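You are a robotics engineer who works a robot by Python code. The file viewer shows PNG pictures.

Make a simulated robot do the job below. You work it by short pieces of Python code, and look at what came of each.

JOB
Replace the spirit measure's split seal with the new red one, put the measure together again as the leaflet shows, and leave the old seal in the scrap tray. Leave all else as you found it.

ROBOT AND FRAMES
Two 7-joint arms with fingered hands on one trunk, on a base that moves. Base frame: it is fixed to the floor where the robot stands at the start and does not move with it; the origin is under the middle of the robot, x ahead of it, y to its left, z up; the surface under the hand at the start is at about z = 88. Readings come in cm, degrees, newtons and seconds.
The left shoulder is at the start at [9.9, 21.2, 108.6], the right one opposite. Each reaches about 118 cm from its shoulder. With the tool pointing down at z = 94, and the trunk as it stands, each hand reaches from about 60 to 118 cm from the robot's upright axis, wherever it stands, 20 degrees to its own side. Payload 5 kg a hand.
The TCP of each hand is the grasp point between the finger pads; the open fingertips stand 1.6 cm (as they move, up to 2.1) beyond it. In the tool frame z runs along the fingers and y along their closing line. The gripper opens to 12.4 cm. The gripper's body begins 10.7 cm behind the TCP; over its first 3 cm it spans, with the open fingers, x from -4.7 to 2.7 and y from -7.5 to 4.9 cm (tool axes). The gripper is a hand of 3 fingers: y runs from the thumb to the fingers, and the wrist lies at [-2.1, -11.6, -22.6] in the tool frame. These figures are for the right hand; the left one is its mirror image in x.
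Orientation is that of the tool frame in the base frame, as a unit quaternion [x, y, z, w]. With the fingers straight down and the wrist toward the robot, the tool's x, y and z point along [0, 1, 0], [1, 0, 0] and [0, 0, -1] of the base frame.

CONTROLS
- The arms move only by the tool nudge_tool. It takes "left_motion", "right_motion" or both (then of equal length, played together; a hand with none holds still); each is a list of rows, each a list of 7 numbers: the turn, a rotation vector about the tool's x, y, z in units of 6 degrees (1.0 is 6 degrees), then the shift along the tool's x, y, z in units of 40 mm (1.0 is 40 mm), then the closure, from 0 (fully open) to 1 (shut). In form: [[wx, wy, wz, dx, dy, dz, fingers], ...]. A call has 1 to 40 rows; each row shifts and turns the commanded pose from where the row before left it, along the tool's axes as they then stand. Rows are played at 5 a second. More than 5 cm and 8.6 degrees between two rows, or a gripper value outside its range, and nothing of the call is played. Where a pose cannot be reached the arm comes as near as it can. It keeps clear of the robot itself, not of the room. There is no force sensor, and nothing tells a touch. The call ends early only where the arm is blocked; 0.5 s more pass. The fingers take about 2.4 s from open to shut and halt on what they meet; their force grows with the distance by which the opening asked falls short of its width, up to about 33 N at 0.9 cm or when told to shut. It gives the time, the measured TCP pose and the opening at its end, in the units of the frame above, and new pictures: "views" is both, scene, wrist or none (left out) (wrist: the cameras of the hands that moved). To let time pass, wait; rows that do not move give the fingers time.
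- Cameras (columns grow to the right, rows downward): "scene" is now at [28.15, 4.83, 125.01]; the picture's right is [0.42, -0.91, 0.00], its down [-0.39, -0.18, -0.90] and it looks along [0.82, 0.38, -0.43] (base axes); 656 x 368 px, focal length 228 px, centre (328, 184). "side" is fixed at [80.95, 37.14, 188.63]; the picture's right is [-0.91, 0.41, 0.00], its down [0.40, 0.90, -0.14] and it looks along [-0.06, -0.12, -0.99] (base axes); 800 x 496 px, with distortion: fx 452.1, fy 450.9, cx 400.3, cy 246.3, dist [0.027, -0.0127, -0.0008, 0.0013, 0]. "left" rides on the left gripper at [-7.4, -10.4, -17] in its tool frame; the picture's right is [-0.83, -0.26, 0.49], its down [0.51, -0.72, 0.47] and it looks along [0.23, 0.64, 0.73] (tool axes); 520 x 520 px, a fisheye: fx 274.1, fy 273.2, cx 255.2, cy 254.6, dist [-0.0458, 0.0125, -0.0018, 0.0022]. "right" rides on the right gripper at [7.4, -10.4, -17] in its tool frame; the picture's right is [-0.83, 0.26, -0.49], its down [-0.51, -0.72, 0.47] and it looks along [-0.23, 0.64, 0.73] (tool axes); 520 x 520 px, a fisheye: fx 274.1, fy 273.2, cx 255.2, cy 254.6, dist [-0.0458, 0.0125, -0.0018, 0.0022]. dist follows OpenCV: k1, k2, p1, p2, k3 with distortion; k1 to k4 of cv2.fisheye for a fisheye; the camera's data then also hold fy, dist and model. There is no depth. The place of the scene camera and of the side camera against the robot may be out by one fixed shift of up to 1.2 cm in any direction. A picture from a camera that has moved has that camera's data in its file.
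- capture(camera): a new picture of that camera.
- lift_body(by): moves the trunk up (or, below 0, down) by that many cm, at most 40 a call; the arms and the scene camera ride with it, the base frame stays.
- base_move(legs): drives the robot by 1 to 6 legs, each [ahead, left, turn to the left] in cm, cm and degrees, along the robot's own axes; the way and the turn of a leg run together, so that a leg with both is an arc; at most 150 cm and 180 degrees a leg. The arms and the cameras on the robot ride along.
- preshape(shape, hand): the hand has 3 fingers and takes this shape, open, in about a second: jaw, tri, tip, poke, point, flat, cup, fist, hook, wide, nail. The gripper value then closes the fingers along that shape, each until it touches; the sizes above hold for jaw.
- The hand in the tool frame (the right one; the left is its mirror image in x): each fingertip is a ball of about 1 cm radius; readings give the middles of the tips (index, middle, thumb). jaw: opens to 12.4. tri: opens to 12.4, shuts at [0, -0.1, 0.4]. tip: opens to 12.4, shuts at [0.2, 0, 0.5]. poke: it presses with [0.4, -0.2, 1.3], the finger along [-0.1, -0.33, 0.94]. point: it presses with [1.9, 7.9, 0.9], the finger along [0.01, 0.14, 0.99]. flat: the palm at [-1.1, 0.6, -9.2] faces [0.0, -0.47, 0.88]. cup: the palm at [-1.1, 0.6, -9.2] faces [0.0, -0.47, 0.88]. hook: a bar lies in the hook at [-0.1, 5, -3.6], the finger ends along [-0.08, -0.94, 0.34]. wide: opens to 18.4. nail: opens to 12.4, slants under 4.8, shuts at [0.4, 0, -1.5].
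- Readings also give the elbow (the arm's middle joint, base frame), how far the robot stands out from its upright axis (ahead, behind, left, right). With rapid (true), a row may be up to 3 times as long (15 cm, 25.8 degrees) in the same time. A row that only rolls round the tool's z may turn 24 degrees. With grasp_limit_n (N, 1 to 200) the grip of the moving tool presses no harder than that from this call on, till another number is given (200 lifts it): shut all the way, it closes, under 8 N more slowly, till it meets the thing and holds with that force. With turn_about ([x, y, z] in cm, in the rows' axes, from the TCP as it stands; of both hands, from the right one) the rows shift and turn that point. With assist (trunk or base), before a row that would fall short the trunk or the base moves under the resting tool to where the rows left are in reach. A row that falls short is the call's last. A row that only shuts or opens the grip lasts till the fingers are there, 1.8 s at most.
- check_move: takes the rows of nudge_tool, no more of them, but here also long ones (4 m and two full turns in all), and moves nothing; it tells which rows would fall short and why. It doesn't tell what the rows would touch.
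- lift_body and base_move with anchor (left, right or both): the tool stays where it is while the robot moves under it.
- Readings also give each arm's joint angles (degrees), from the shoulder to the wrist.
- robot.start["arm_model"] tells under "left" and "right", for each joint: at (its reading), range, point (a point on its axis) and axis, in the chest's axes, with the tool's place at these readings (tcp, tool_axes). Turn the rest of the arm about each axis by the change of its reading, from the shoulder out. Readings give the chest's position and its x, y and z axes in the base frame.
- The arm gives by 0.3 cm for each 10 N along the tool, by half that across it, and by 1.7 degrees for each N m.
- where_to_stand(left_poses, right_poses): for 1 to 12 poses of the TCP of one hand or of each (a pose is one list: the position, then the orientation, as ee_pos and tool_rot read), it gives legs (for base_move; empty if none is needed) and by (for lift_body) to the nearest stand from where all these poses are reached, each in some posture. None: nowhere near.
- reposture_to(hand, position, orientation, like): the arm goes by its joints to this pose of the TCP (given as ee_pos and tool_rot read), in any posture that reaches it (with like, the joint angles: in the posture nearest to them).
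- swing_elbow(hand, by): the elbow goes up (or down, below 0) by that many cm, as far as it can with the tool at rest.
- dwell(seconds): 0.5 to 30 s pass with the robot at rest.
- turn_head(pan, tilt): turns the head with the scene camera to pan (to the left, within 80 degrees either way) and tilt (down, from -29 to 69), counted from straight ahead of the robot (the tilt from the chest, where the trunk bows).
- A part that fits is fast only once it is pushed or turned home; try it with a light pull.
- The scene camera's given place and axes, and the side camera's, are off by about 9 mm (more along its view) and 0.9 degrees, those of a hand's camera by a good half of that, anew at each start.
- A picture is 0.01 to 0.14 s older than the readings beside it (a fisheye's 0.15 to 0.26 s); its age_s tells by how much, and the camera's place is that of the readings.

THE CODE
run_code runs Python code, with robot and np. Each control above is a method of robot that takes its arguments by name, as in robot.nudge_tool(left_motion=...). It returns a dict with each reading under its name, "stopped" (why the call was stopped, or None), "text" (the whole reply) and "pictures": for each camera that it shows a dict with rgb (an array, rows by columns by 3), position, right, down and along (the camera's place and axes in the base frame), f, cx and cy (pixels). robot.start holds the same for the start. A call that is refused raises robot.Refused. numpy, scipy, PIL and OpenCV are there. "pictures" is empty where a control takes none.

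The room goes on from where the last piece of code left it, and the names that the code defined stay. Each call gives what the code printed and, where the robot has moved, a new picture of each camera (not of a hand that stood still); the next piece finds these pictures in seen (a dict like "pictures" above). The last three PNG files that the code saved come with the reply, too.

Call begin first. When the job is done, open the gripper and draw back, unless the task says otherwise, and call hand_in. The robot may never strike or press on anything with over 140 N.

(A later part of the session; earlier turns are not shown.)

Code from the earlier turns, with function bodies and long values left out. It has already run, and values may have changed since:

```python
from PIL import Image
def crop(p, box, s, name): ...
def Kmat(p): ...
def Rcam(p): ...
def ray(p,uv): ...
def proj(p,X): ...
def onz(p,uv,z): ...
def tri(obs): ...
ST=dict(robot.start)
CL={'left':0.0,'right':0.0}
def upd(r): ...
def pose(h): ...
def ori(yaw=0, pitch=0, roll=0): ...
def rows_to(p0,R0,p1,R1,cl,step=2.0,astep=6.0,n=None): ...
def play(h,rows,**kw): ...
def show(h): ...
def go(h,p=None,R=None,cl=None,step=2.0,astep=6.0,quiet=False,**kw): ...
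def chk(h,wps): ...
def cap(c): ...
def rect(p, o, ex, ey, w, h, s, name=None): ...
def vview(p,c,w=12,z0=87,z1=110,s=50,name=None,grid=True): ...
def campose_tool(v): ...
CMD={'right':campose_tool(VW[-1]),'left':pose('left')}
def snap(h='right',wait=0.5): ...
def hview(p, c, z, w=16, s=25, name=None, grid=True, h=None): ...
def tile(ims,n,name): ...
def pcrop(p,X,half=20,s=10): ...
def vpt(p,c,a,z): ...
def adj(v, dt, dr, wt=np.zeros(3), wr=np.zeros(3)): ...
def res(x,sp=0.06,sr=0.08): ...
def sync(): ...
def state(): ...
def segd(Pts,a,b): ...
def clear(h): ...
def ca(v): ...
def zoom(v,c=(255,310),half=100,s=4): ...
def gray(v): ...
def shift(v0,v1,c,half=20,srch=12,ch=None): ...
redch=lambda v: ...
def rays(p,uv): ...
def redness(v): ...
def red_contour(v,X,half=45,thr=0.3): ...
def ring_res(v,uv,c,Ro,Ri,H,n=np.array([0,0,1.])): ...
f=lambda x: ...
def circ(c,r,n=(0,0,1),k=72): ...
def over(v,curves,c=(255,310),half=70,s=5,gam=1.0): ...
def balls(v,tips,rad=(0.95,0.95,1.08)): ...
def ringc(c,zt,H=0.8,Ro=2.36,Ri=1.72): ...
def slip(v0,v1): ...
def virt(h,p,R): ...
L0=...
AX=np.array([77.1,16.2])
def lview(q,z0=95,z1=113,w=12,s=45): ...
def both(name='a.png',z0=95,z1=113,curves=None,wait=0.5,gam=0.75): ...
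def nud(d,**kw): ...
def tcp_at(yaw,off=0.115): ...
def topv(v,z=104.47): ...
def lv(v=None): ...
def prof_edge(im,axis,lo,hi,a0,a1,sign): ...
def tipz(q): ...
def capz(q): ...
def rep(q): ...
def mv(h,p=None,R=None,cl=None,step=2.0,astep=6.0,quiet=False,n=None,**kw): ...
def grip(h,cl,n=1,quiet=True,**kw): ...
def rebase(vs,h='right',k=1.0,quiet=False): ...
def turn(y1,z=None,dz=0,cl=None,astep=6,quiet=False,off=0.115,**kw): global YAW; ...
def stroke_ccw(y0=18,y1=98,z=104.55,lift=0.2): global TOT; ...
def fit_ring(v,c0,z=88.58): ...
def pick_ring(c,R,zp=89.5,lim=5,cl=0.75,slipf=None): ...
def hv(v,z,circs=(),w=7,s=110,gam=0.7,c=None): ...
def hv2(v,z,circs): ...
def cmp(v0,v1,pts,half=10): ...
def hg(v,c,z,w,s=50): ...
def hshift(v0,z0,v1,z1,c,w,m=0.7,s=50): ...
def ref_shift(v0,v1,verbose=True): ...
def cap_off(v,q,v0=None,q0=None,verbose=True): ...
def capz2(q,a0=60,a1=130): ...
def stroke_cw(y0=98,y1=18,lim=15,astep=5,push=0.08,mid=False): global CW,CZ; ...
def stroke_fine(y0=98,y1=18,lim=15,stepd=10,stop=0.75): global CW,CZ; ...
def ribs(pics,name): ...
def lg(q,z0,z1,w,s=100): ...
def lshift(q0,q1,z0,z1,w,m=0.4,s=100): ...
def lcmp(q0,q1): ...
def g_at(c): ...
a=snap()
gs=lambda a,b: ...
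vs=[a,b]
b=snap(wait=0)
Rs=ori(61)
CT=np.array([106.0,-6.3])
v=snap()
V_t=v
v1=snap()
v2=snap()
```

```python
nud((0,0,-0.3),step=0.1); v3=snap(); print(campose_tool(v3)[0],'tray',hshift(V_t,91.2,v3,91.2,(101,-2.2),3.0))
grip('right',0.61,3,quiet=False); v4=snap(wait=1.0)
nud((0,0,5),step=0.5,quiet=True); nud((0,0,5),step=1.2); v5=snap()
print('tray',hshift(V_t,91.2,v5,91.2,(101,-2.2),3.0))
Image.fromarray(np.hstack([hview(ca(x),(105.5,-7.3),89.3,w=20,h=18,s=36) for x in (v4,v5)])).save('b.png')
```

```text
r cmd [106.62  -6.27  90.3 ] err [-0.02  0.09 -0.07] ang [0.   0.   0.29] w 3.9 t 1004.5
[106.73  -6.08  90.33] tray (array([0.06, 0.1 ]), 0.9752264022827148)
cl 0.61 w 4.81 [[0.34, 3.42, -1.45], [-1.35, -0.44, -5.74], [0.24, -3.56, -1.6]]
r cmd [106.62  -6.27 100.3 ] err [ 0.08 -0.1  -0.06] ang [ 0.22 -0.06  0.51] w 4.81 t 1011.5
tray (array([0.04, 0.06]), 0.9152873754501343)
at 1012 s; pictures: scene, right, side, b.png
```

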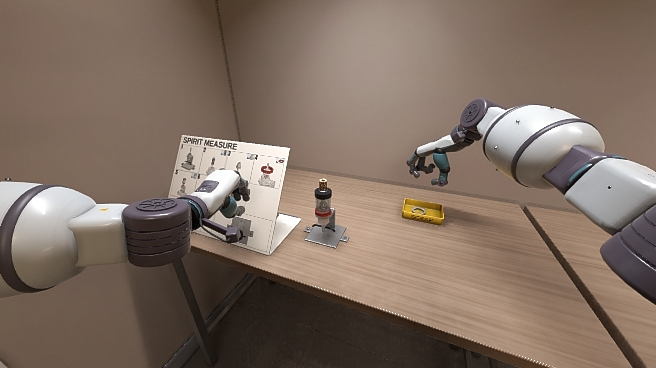

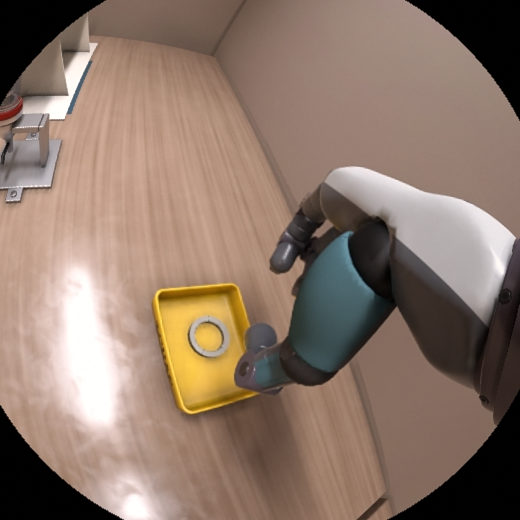

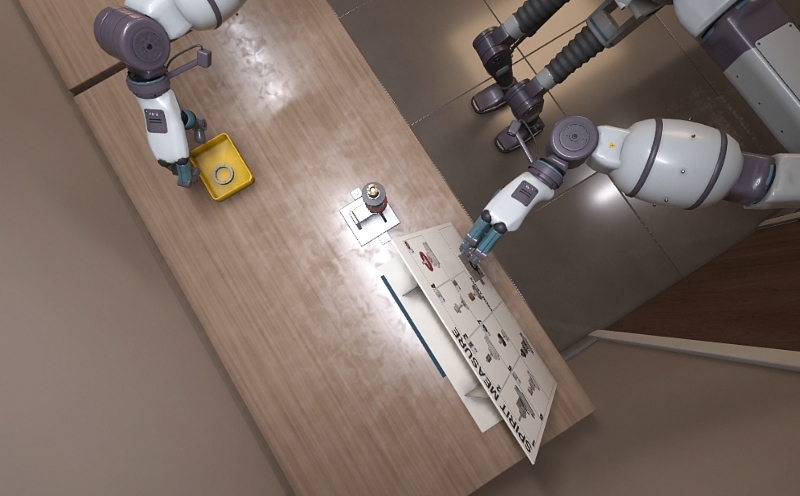

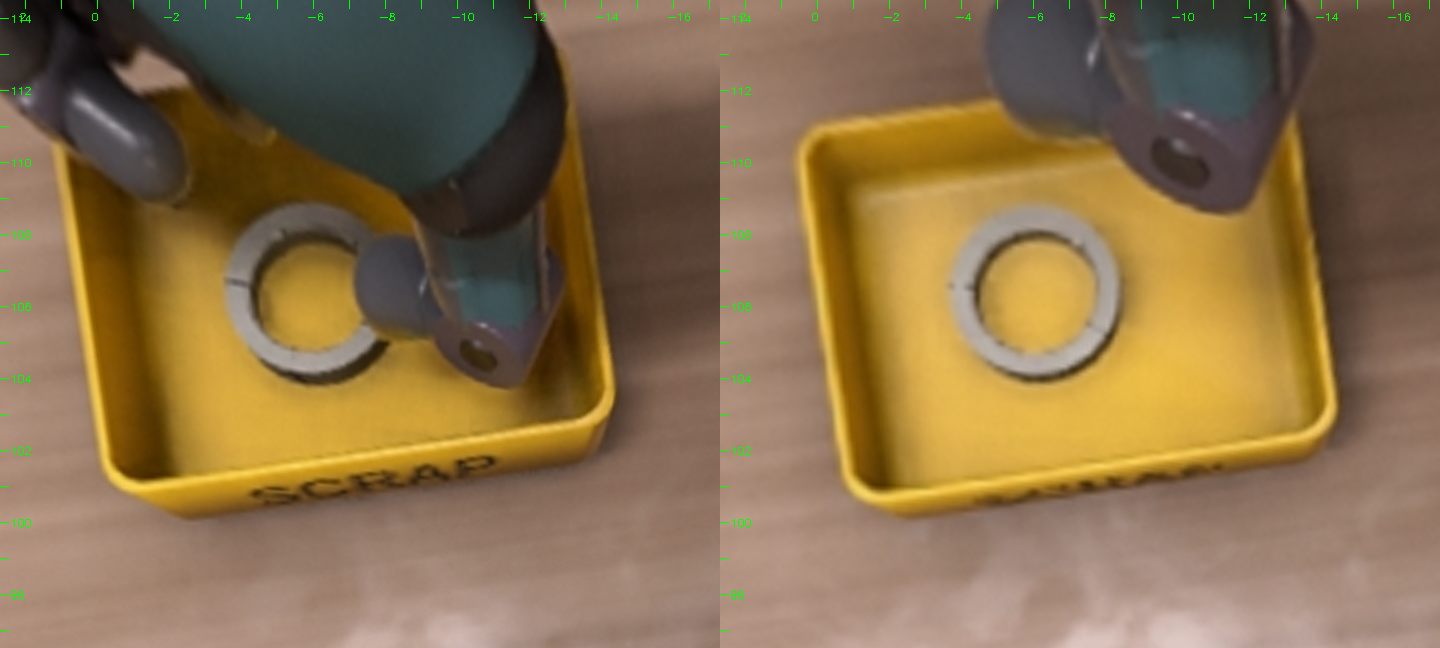

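```python
mv('right',(100,-8,108),ori(70),step=1.5,quiet=True)
upd(robot.preshape(shape='jaw',hand='right')); CL['right']=0.0; grip('right',0.0,1,grasp_limit_n=200)
mv('right',(92,-2,100),ori(95),cl=0.5,step=1.5,astep=4); v1=snap()
mv('right',(84,-3,99),ori(85),step=1.5,astep=4); v2=snap()
q=lv()
ims=[vview(ca(x),AX,w=9,z0=90,z1=110,s=42) for x in (v1,v2)]+[lview(q,90,110,w=9,s=42)]
Image.fromarray(np.hstack(ims)).save('b.png'); lcmp(lv(L0),q)
```

```text
r cmd [ 92.  -2. 100.] err [ 0.03 -0.06 -0.02] ang [0.11 0.   0.04] w 6.2 t 1017.6
r cmd [84. -3. 99.] err [ 0.1  -0.13 -0.02] ang [-0.01 -0.23  0.41] w 6.2 t 1019.7
  tube dz 0.04 da -0.10 (0.97)
  captop dz 0.03 da -0.01 (0.97)
  capbot dz 0.02 da -0.02 (0.98)
  valve dz 0.02 da -0.05 (0.93)
  flange dz -0.00 da -0.01 (0.99)
  cone dz -0.00 da -0.02 (0.99)
at 1020 s; pictures: scene, right, side, b.png
```

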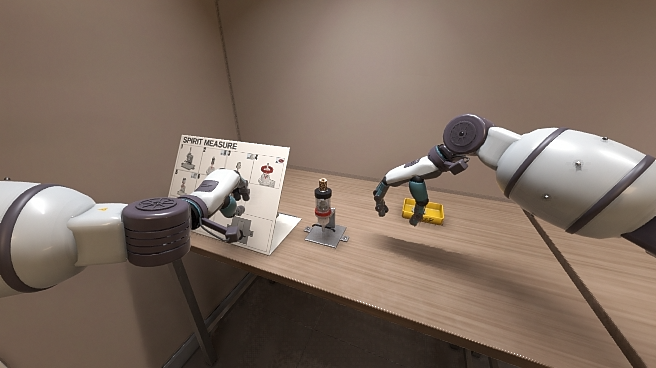

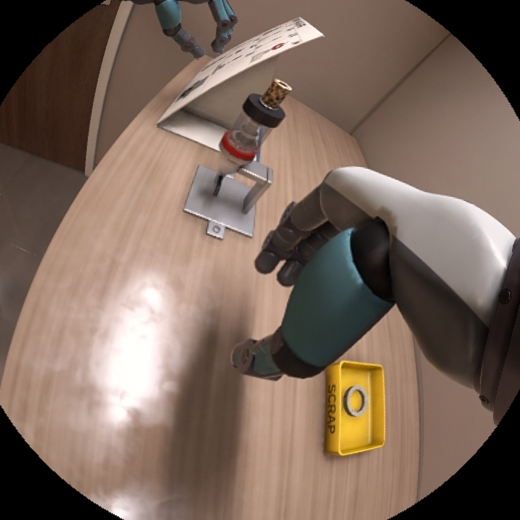

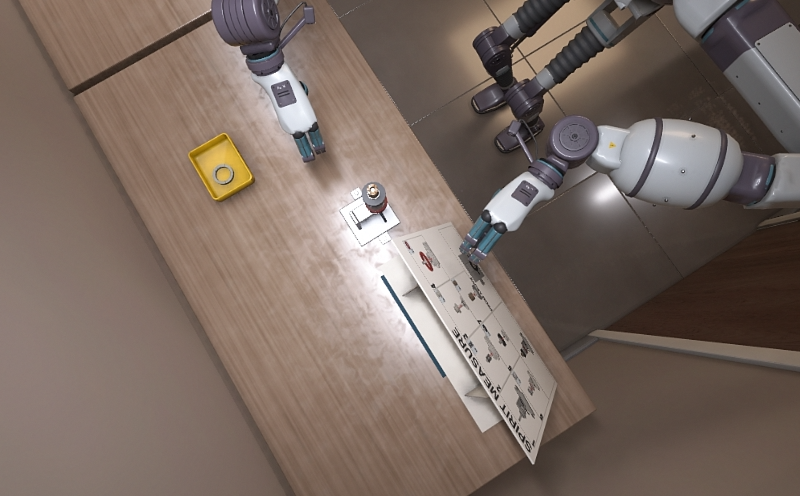

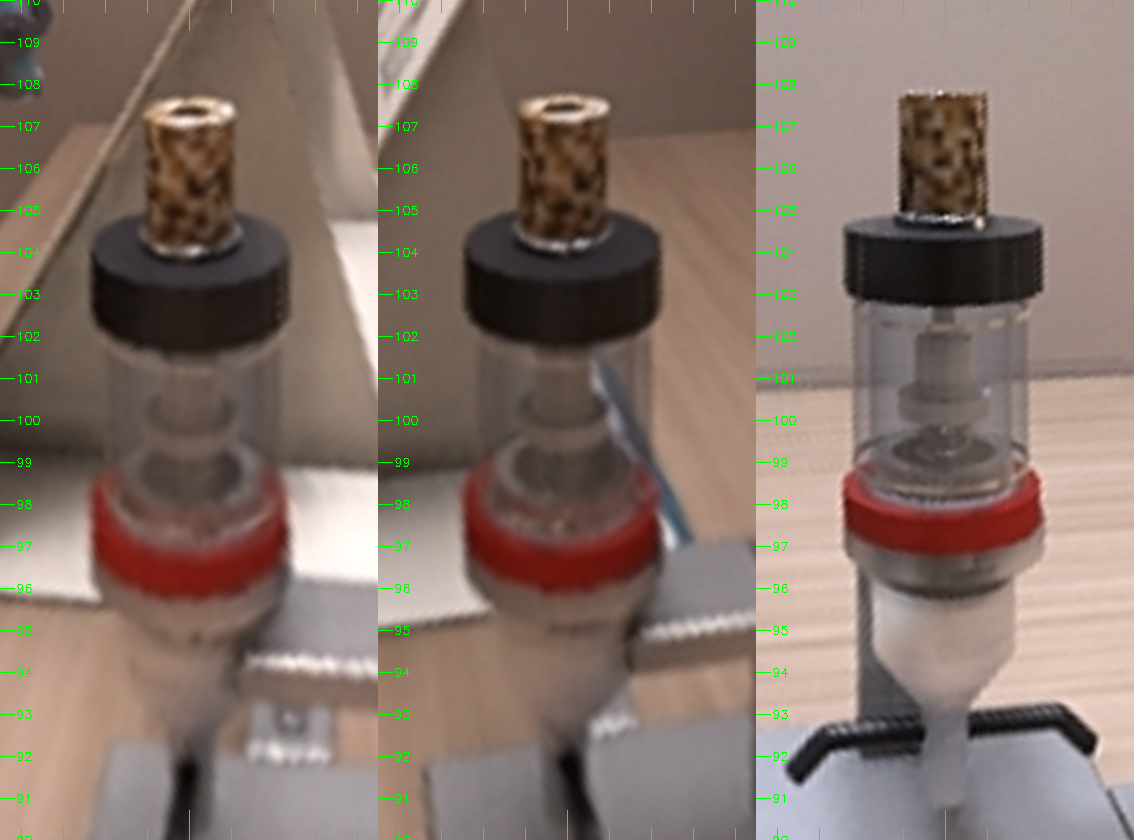

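```python
mv('right',(82,-20,110),ori(55),step=2.0,astep=4,quiet=True)
r=robot.base_move(legs=[[-8,0,0]]); upd(r); print(r['stopped']); sync()
mv('left',CMD['left'][0]+np.array([0,-4,6]),step=1.0)
grip('left',0.0,2); grip('right',0.0,2)
upd(robot.dwell(seconds=3)); state(); print(ST['left_gripper_width'],ST['right_gripper_width'])
s1=cap('side'); s0=robot.start['pictures']['side']
Image.fromarray(np.vstack([np.array(Image.fromarray(x['rgb'][60:480,160:600]).resize((660,630),Image.BICUBIC)) for x in (s0,s1)]).reshape(2,630,660,3).transpose(1,0,2,3).reshape(630,1320,3)).save('b.png')
lf=cap('left'); Image.fromarray(lf['rgb']).resize((1040,1040),Image.BICUBIC).save('c.png')
```

```text
None
!! off [ 0.01  1.5  -2.14]
l cmd [ 56.04  28.26 108.34] err [ 0.01  1.5  -2.14] ang [0.03 0.06 0.13] w 1.31 t 1026.2
robot x, y, heading [-2.75, -20.71, 5.1]
stands out [84.9, 28.5, 77.5, 60.2]
chest position [4.54, -20.09, 116.51]
trunk travel left (down, up) [-34.8, 21.6]
left_ee_pos [56.07, 29.76, 106.19]
left_elbow [-0.19, 48.87, 118.14]
left_joint angles [81.2, 95.1, -50.7, 143.8, 10.7, -72.3, 90.6]
right_ee_pos [74.64, -20.61, 109.99]
right_elbow [48.23, -67.25, 118.11]
right_joint angles [124.9, 42.8, -72.3, 100.4, 89.8, -72.0, 8.8]
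11.69 11.92
at 1037 s; pictures: scene, right, left, side, b.png, c.png
```

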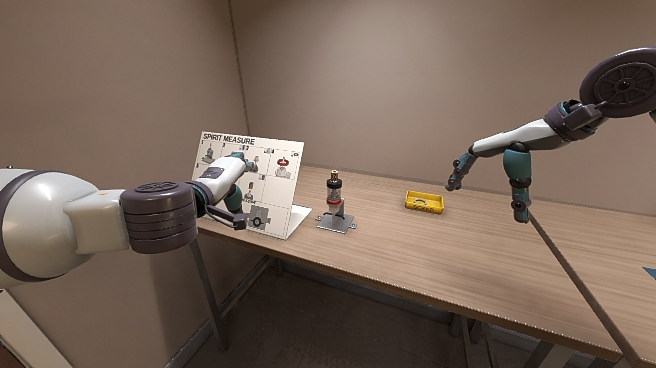

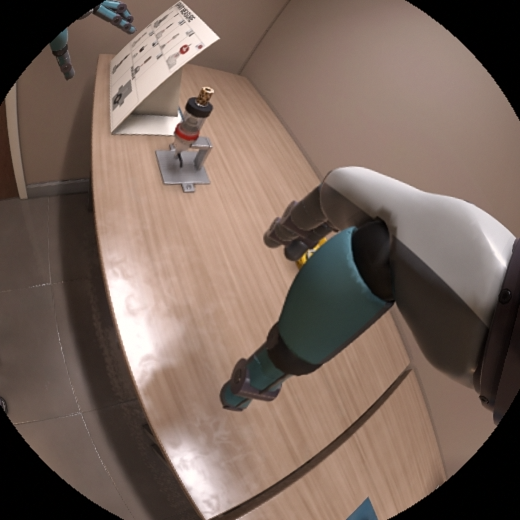

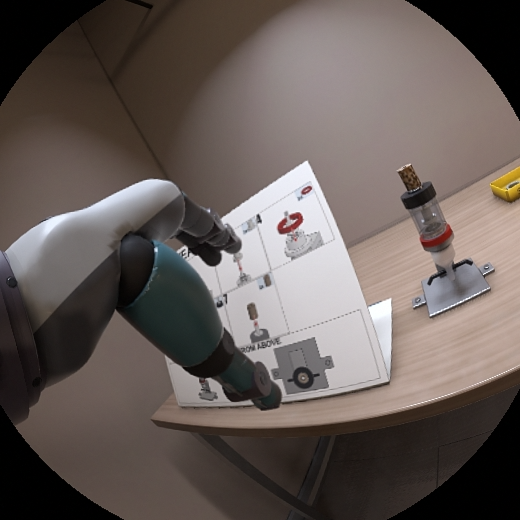

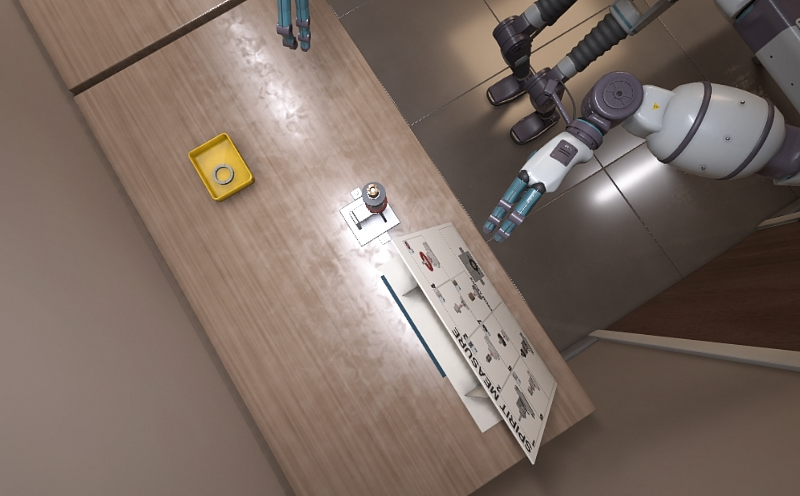

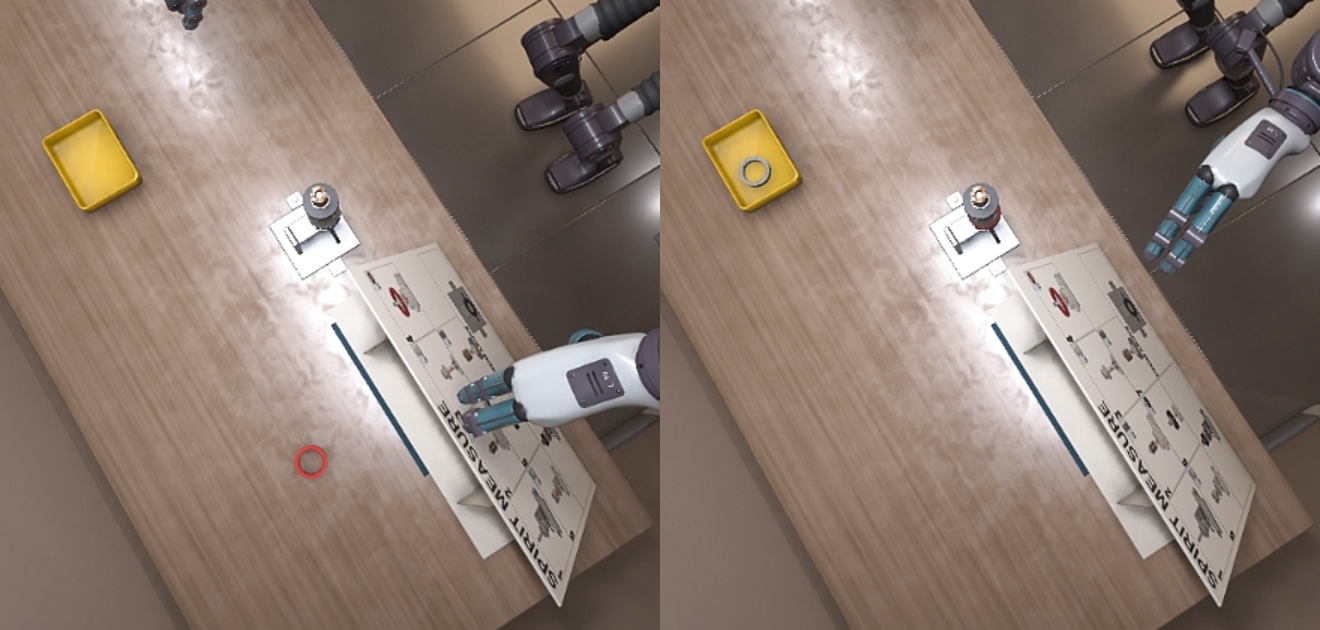

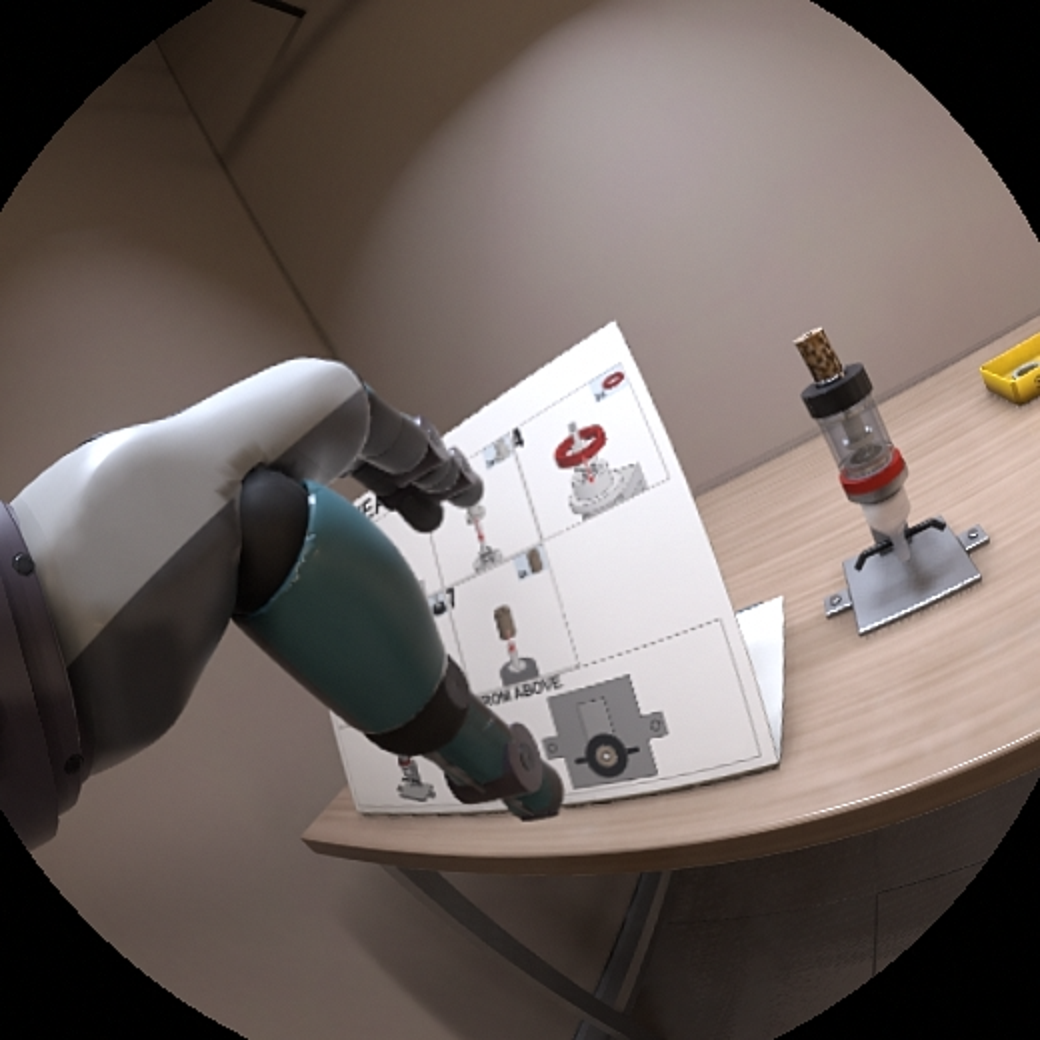

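Request:
hand_in()

```text
Handed in.
```

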